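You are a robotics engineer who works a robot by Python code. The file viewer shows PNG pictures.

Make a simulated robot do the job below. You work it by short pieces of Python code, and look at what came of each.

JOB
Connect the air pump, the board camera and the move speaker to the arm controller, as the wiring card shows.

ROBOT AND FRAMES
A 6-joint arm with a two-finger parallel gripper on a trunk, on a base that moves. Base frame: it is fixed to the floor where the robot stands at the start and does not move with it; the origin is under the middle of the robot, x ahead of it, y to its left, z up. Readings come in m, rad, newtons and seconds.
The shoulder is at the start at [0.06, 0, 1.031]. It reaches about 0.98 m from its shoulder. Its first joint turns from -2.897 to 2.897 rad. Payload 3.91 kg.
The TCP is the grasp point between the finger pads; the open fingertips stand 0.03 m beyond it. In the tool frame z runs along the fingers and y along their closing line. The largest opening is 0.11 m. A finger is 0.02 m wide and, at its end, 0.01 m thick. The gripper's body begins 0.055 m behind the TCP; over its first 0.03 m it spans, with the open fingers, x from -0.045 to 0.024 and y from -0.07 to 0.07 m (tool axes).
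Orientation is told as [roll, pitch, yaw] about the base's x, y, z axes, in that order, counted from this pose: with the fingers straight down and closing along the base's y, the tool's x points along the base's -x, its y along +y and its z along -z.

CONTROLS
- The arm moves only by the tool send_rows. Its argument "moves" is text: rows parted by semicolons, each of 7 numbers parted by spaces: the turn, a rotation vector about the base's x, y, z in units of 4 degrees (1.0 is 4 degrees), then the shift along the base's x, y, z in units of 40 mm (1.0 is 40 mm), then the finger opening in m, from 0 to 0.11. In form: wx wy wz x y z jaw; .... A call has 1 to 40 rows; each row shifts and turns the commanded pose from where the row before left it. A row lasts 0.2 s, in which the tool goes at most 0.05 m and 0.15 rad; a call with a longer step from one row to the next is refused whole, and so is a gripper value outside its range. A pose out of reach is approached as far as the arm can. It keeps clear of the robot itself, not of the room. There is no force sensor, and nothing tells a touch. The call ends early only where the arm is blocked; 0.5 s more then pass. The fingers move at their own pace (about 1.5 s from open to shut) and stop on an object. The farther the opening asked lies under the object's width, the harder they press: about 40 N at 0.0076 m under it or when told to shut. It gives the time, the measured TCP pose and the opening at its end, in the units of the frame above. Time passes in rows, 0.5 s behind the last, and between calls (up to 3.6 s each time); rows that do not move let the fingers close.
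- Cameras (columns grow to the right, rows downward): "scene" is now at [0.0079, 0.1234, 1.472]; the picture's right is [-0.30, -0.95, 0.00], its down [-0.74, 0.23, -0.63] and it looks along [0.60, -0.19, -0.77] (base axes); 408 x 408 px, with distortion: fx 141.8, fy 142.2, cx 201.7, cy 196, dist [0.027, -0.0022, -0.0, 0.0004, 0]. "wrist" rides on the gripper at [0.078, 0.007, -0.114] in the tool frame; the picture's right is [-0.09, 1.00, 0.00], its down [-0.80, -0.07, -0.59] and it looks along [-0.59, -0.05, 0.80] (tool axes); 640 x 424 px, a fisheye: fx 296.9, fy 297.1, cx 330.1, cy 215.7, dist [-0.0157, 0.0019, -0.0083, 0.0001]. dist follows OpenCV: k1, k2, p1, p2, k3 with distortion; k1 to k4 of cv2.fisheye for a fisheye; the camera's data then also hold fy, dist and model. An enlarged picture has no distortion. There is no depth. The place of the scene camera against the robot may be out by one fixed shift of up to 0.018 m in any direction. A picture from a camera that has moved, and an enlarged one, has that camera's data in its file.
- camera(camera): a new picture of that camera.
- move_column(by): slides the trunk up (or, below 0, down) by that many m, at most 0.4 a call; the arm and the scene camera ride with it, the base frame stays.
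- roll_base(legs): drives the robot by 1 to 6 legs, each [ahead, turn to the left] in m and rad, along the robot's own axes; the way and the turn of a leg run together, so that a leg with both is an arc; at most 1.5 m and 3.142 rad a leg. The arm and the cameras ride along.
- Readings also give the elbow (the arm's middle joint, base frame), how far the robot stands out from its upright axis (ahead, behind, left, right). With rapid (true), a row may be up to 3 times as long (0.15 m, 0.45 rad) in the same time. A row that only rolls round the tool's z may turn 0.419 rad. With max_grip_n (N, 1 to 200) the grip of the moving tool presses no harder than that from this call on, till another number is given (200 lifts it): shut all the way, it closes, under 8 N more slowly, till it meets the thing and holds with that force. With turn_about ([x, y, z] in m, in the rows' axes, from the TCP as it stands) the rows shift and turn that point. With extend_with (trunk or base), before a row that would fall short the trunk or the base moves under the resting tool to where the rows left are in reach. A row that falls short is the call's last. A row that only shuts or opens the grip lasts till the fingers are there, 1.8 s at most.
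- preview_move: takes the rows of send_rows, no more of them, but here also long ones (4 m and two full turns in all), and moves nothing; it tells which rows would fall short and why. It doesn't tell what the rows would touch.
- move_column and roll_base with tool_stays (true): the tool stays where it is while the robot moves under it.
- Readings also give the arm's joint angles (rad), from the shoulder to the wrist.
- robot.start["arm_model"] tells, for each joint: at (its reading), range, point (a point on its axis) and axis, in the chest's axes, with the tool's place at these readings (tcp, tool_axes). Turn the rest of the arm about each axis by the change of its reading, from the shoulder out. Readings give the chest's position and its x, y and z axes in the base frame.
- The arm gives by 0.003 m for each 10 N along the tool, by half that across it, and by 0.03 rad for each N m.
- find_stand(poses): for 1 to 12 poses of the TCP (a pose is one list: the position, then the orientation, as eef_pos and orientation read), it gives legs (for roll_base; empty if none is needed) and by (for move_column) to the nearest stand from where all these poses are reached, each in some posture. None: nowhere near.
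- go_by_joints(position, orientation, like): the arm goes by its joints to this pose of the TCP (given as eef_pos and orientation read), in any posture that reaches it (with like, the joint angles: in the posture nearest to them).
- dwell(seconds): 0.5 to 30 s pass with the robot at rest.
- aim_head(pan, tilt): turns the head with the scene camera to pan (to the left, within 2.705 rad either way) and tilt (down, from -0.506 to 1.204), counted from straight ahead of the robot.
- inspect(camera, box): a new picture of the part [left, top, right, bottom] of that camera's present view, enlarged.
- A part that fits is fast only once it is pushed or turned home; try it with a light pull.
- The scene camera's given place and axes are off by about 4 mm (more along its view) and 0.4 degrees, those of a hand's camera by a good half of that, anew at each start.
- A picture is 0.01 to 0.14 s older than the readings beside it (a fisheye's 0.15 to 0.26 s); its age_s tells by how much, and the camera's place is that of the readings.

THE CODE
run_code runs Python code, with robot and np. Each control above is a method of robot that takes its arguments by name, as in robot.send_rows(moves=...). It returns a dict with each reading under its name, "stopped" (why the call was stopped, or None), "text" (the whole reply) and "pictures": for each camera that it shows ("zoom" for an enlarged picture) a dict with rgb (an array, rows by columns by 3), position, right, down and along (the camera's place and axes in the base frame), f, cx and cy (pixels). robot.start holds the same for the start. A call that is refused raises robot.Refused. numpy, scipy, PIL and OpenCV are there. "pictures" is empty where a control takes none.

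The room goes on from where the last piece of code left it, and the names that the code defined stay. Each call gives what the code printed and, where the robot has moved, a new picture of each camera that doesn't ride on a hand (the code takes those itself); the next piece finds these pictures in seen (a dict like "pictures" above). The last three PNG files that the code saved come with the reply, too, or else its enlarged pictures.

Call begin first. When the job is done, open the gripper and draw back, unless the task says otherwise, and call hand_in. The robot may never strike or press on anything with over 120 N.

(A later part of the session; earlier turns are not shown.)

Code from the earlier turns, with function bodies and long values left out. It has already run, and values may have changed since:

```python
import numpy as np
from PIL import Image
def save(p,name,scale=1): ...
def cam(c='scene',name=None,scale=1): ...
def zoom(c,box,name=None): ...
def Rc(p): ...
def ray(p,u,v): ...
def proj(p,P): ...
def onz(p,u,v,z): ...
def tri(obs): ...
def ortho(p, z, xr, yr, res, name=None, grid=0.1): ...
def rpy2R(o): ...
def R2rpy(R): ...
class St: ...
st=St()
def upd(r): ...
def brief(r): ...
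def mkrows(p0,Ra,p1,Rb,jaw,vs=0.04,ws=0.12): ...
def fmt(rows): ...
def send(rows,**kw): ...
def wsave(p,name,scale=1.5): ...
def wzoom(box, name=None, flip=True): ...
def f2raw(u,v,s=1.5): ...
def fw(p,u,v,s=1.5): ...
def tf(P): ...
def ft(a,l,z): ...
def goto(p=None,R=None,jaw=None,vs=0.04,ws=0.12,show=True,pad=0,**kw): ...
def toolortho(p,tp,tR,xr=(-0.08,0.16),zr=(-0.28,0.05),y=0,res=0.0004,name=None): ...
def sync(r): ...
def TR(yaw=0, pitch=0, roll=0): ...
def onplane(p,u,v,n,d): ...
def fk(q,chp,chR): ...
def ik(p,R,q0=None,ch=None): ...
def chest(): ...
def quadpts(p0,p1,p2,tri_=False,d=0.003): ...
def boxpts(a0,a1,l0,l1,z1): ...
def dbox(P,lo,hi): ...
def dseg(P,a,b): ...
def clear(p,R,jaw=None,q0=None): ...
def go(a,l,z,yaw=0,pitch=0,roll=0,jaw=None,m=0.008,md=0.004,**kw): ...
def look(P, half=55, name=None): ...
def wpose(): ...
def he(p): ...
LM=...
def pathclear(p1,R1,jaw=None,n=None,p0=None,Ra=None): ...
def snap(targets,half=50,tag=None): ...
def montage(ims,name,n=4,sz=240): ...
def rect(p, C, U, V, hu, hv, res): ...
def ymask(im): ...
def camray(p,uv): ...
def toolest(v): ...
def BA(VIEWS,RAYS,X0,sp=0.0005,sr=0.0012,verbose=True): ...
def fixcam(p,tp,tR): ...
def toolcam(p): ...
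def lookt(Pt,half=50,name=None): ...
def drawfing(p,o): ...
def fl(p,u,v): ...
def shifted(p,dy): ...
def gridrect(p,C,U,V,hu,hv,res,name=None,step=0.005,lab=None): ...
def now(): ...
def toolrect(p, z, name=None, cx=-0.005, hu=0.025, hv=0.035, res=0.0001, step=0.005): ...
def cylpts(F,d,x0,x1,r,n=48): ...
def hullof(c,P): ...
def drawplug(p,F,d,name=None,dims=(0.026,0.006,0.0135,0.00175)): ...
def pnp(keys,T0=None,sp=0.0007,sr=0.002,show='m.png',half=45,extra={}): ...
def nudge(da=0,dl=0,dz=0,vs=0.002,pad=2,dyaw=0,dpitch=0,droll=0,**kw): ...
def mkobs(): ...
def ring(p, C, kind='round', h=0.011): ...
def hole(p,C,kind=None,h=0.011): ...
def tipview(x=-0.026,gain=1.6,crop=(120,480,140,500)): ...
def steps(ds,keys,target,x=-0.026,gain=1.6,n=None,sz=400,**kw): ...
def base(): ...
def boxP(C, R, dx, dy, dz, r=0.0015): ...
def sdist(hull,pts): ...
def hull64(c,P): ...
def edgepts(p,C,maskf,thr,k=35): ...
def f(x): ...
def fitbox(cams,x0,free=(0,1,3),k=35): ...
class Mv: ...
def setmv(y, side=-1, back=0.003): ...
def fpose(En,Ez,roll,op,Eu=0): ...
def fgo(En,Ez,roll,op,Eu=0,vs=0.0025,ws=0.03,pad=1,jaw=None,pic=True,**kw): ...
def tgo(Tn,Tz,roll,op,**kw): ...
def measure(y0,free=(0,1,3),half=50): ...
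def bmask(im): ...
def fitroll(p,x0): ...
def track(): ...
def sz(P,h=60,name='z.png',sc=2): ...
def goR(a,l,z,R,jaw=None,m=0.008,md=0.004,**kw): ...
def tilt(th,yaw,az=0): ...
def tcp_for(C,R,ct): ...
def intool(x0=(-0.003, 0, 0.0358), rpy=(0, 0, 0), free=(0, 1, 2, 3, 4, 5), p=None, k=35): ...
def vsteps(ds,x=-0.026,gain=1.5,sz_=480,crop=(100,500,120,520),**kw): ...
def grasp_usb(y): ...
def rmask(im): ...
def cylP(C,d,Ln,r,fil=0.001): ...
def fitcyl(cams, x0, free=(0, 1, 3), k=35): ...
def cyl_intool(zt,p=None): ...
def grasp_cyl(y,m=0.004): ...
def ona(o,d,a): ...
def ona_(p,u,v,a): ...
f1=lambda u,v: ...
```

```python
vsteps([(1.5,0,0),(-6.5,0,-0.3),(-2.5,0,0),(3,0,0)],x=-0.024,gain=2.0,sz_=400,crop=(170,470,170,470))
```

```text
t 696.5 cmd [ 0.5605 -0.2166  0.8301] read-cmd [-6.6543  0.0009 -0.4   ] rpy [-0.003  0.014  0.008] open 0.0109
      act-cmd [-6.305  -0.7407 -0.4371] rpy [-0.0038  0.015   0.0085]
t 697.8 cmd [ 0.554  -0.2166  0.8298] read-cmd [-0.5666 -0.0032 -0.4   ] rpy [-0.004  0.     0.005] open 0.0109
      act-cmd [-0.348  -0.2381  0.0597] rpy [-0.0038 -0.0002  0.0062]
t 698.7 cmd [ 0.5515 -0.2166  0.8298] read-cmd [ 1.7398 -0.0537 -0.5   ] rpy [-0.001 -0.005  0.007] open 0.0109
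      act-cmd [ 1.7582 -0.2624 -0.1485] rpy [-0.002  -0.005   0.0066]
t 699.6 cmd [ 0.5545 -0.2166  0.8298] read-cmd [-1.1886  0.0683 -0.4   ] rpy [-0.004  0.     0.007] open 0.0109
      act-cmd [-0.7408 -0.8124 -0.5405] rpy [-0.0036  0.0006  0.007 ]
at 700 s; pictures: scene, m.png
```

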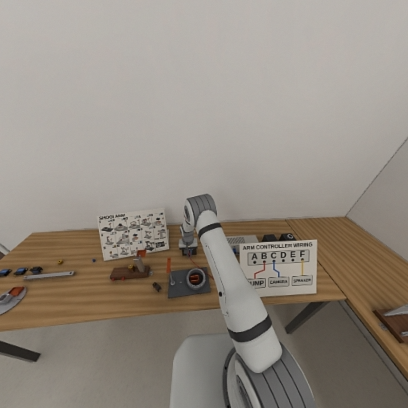

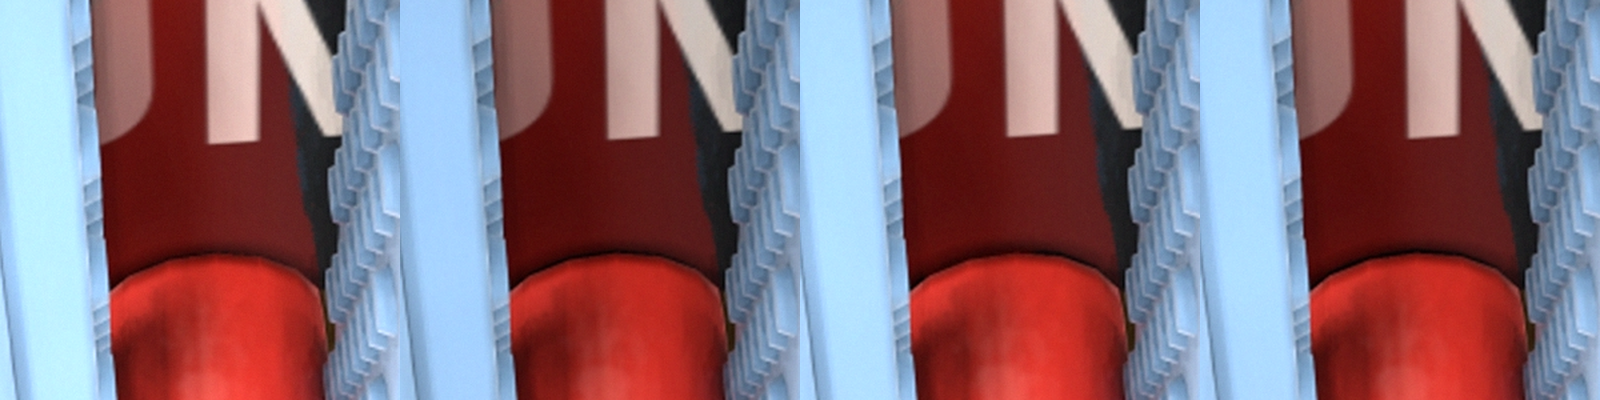

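```python
nudge(-0.5,0,0)
goto(jaw=0.024); goto(pad=3)
im1=tipview(-0.02,1.8,(0,640,0,640))
c=tf(st.cp)
go(c[0]-0.005,c[1],c[2]+0.025,0.004,vs=0.006,pad=1,md=-0.001)
go(0.53,-0.225,0.89,0.004,vs=0.01,pad=3,md=0.001)
Z=look(ft(0.555,-0.2165,0.804),40); im2=np.clip(Z['rgb'][::-1,::-1]*1.6,0,255).astype(np.uint8)
montage([im1,im2],'m.png',2,560); now(); wsave(st.raw,'w.png')
```

```text
t 700.3 cmd [ 0.554  -0.2166  0.8298] read-cmd [-0.6886  0.0683 -0.4   ] rpy [-0.004  0.     0.007] open 0.0109
t 701.1 pos [0.4833, -0.3489, 0.8292] rpy [-0.004, 0.0, -0.248] open 0.0241 q [-0.347, 1.065, 0.0, 1.587, -0.007, 0.492, 0.326] stopped None
t 702.0 pos [0.4832, -0.3489, 0.8294] rpy [-0.004, 0.0, -0.248] open 0.0241 q [-0.347, 1.065, 0.0, 1.587, -0.007, 0.492, 0.326] stopped None
t 703.3 at [ 0.5496 -0.2164  0.8528] rpy [-0.004  0.     0.007] open 0.0241 {'card': ('body', 0.217), 'dev': ('body', 0.0), 'parts': ('cam', 0.035)}
t 705.0 at [ 0.5311 -0.2249  0.8873] rpy [-0.004  0.     0.007] open 0.0241 {'card': ('body', 0.197), 'dev': ('fing', 0.003), 'parts': ('cam', 0.037)}
at 705 s; pictures: scene, m.png, w.png
```

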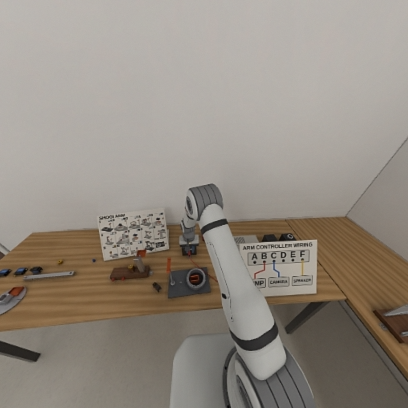

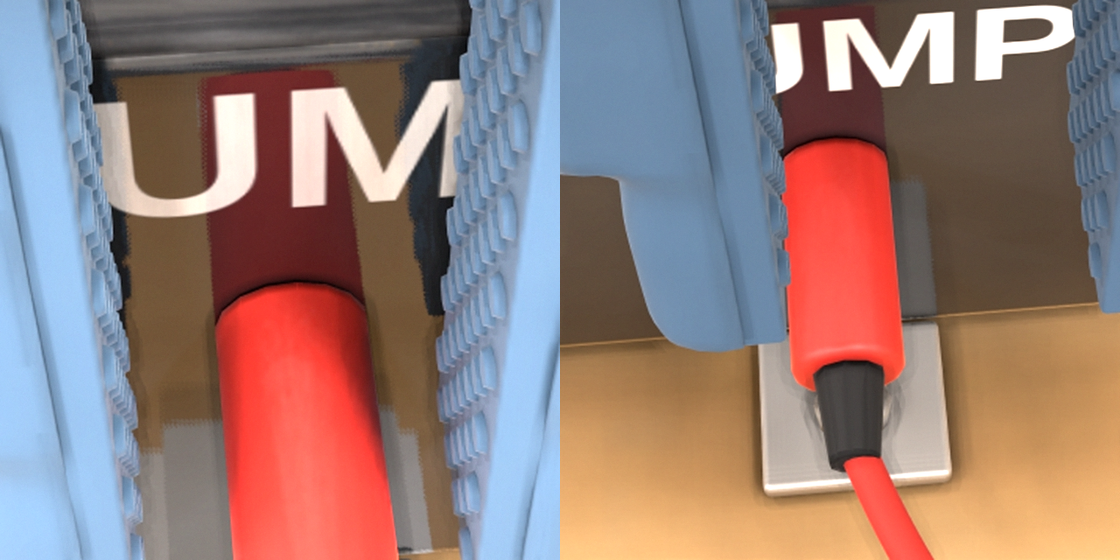

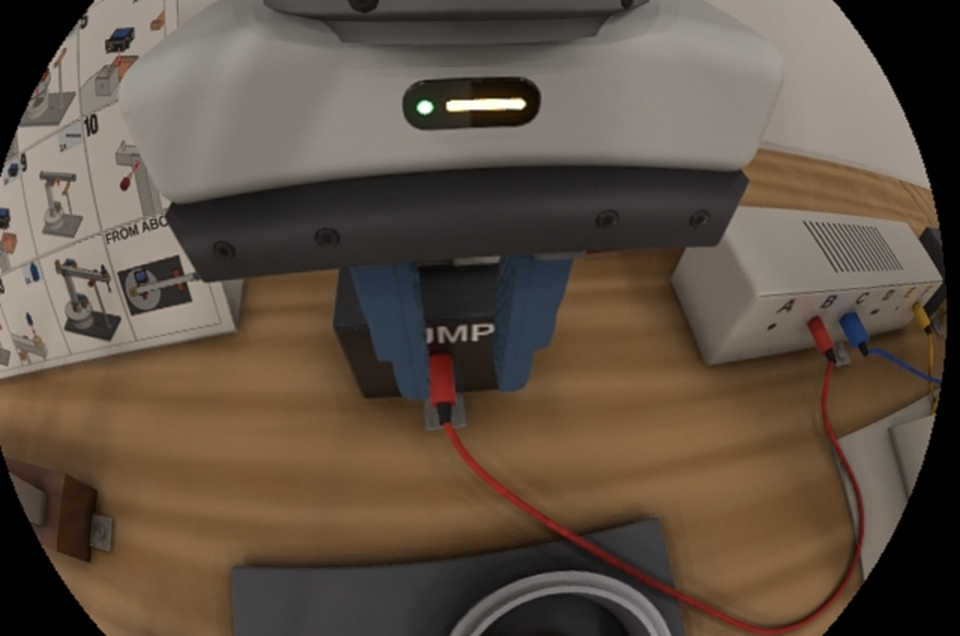

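```python
go(0.53,-0.24,0.93,0.0,vs=0.02,md=0.001)
go(0.56,-0.34,0.94,-0.1,vs=0.02,pad=3,jaw=0.06)
now(); wsave(st.raw,'w.png')
print({k:tf(v) for k,v in LM.items()})
ims=[]
for P,h in [((0.555,-0.2165,0.804),22),((0.555,-0.50,0.79),30),((0.555,-0.663,0.79),18),((0.555,-0.797,0.79),16),((0.555,-0.926,0.79),16)]:
    try:
        Z=look(ft(*P),h); ims.append(np.clip(Z['rgb'][::-1,::-1]*1.5,0,255).astype(np.uint8))
    except Exception as e: print(P,e)
montage(ims,'m.png',3,480)
```

```text
t 706.1 at [ 0.5291 -0.2393  0.9288] rpy [-0.004  0.     0.007] open 0.0241 {'card': ('body', 0.181), 'dev': ('fing', 0.027), 'parts': ('cam', 0.057)}
t 707.9 at [ 0.559  -0.3397  0.9383] rpy [ 0.001  0.    -0.093] open 0.0594 {'card': ('body', 0.107), 'dev': ('fing', 0.022), 'parts': ('body', 0.078)}
{'A': array([ 0.5683, -0.4317,  0.804 ]), 'B': array([ 0.5686, -0.4778,  0.8038]), 'C': array([ 0.5688, -0.5241,  0.8036]), 'D': array([ 0.5689, -0.5702,  0.8036]), 'E': array([ 0.5693, -0.6166,  0.8032]), 'F': array([ 0.5694, -0.6627,  0.8032]), 'P': array([ 0.5675, -0.2165,  0.8044]), 'S': array([ 0.57  , -0.7993,  0.8025]), 'K': array([ 0.569 , -0.926 ,  0.8015]), 'plugs': array([ 0.49, -0.41,  0.77])}
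at 708 s; pictures: scene, w.png, m.png
```

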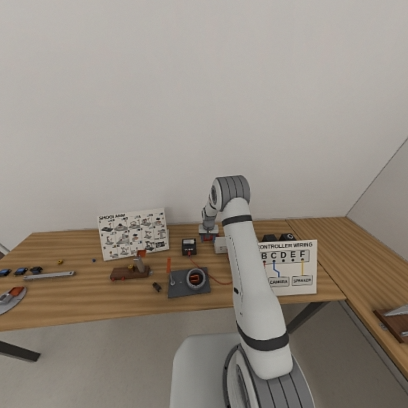

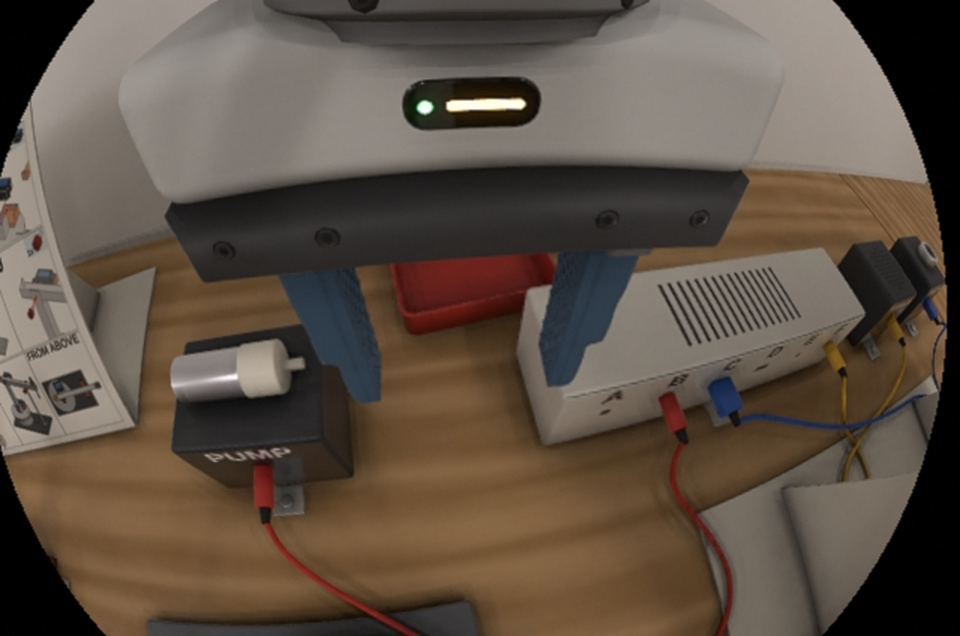

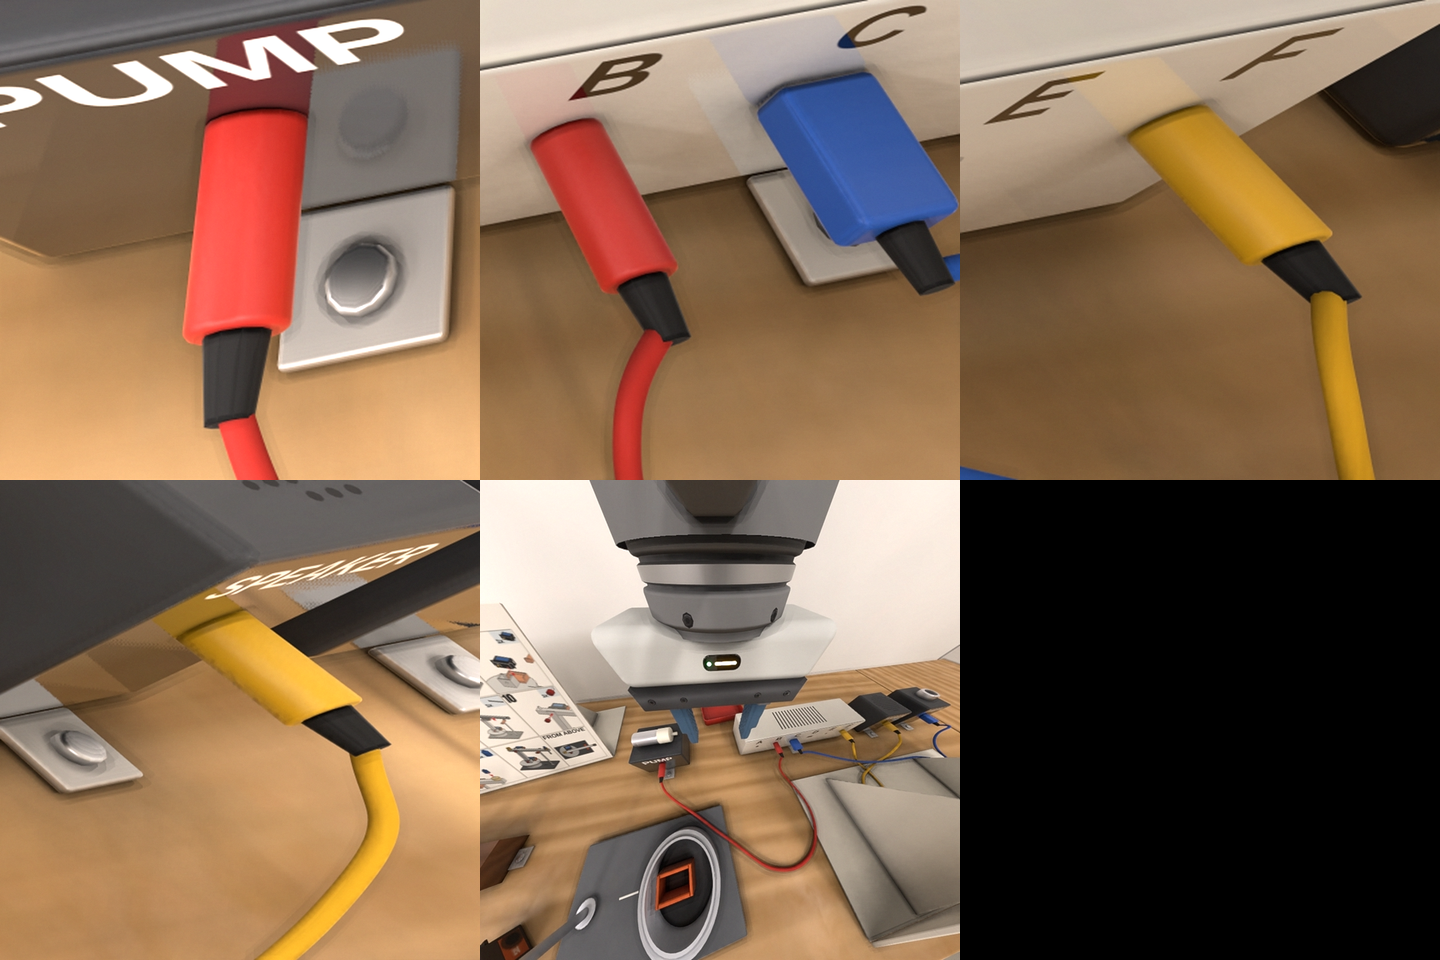

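```python
go(0.58,-0.35,1.02,-0.5,vs=0.025,pad=3)
now(); wsave(st.raw,'w.png')
Z=look(ft(0.555,-0.926,0.80),20); print(proj(wpose(),ft(0.555,-0.926,0.80)))
Image.fromarray(np.clip(Z['rgb'][::-1,::-1]*1.5,0,255).astype(np.uint8)).save('m.png')
```

```text
t 709.4 at [ 0.5815 -0.3496  1.0166] rpy [ 0.     0.001 -0.498] open 0.0594 {'card': ('body', 0.106), 'dev': ('fing', 0.03), 'parts': ('fing', 0.141)}
[100.7171 266.3001]
at 709 s; pictures: scene, w.png, m.png
```

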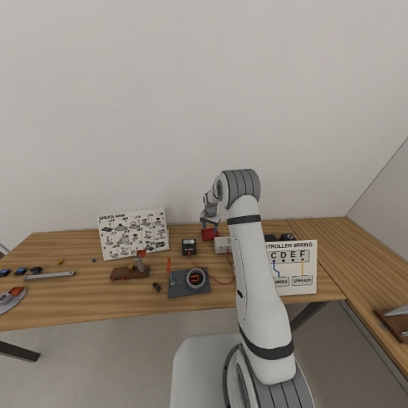

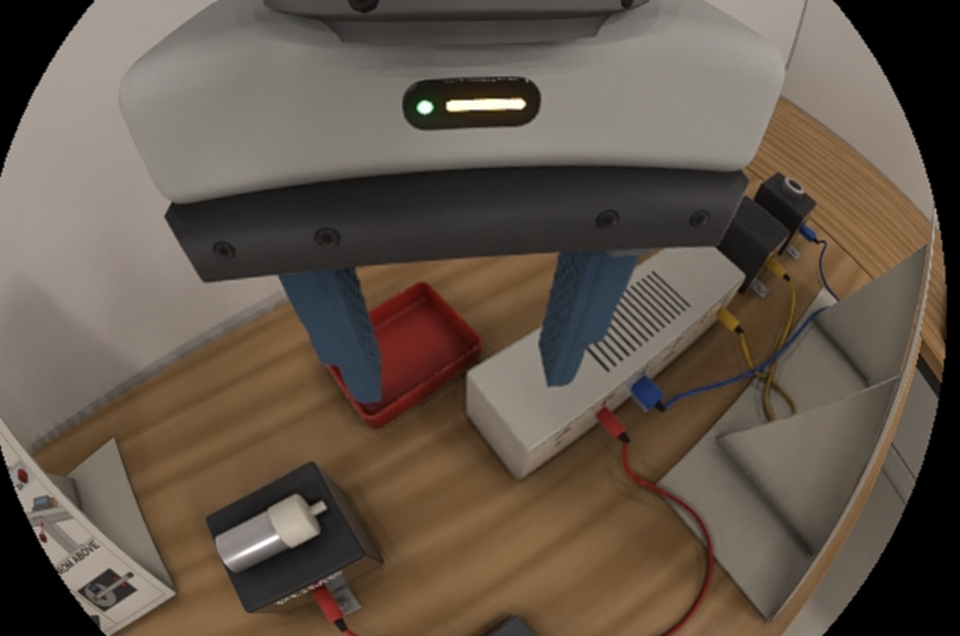

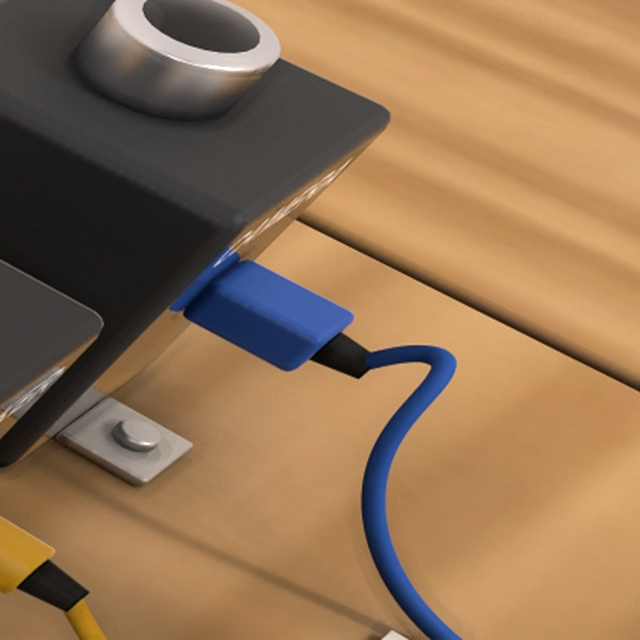

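```python
go(0.56,-0.33,1.13,0.0,vs=0.03,jaw=0.10)
go(0.50,-0.05,1.15,0.3,vs=0.03,pad=3)
robot.dwell(seconds=3)
sz(ft(0.42,-0.70,0.90),48,'s.png'); sz(ft(0.48,-0.33,0.78),55,'s2.png')
```

```text
t 711.0 at [ 0.5587 -0.3291  1.1293] rpy [ 0.001 -0.004  0.008] open 0.1004 {'card': ('body', 0.118), 'dev': ('fing', 0.105), 'parts': ('fing', 0.205)}
t 713.7 at [ 0.4983 -0.0488  1.1491] rpy [ 0.003 -0.001  0.304] open 0.1004 {'card': ('fing', 0.153), 'dev': ('fing', 0.215), 'parts': ('fing', 0.169)}
4.33 times; it has an f, cx and cy of its own (408, 408, 3) 613.8 -103.4 -59.5
3.72 times; it has an f, cx and cy of its own (408, 408, 3) 527.9 184.5 -44.4
at 717 s; pictures: scene, s.png, s2.png
```

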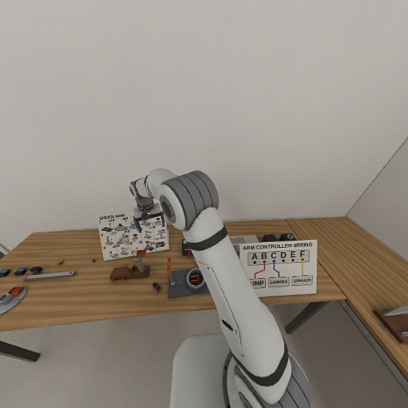

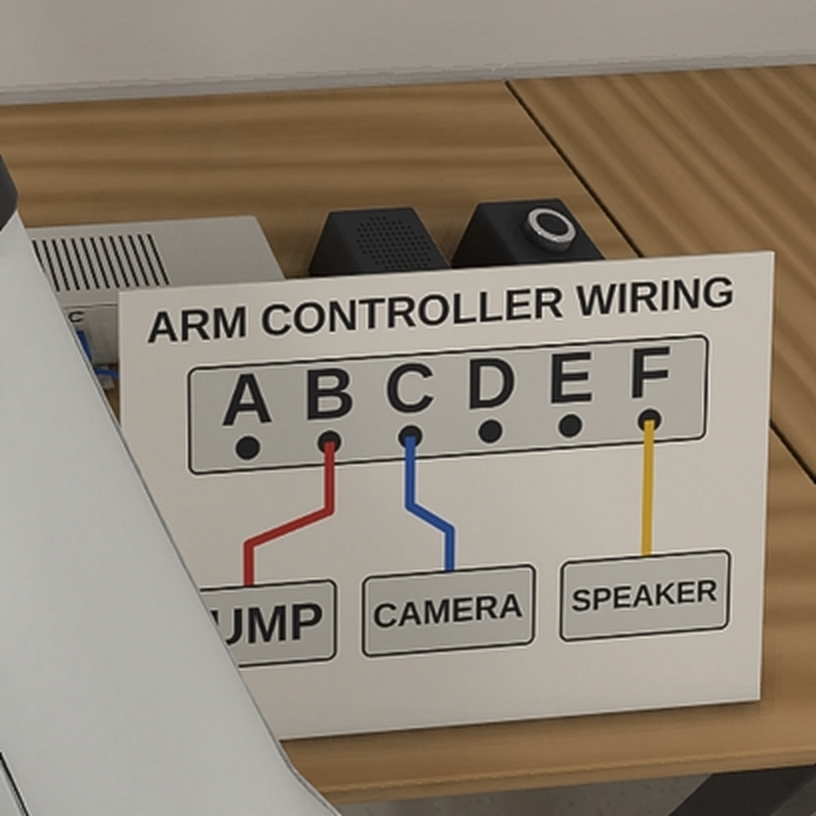

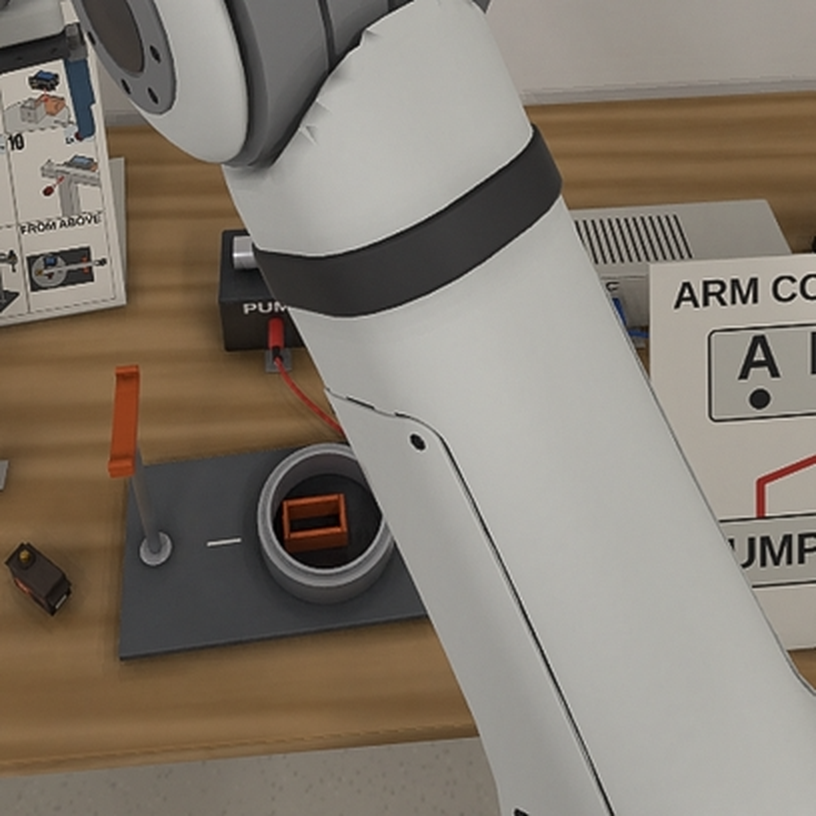

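Request:
hand_in()

```text
Handed in.
```

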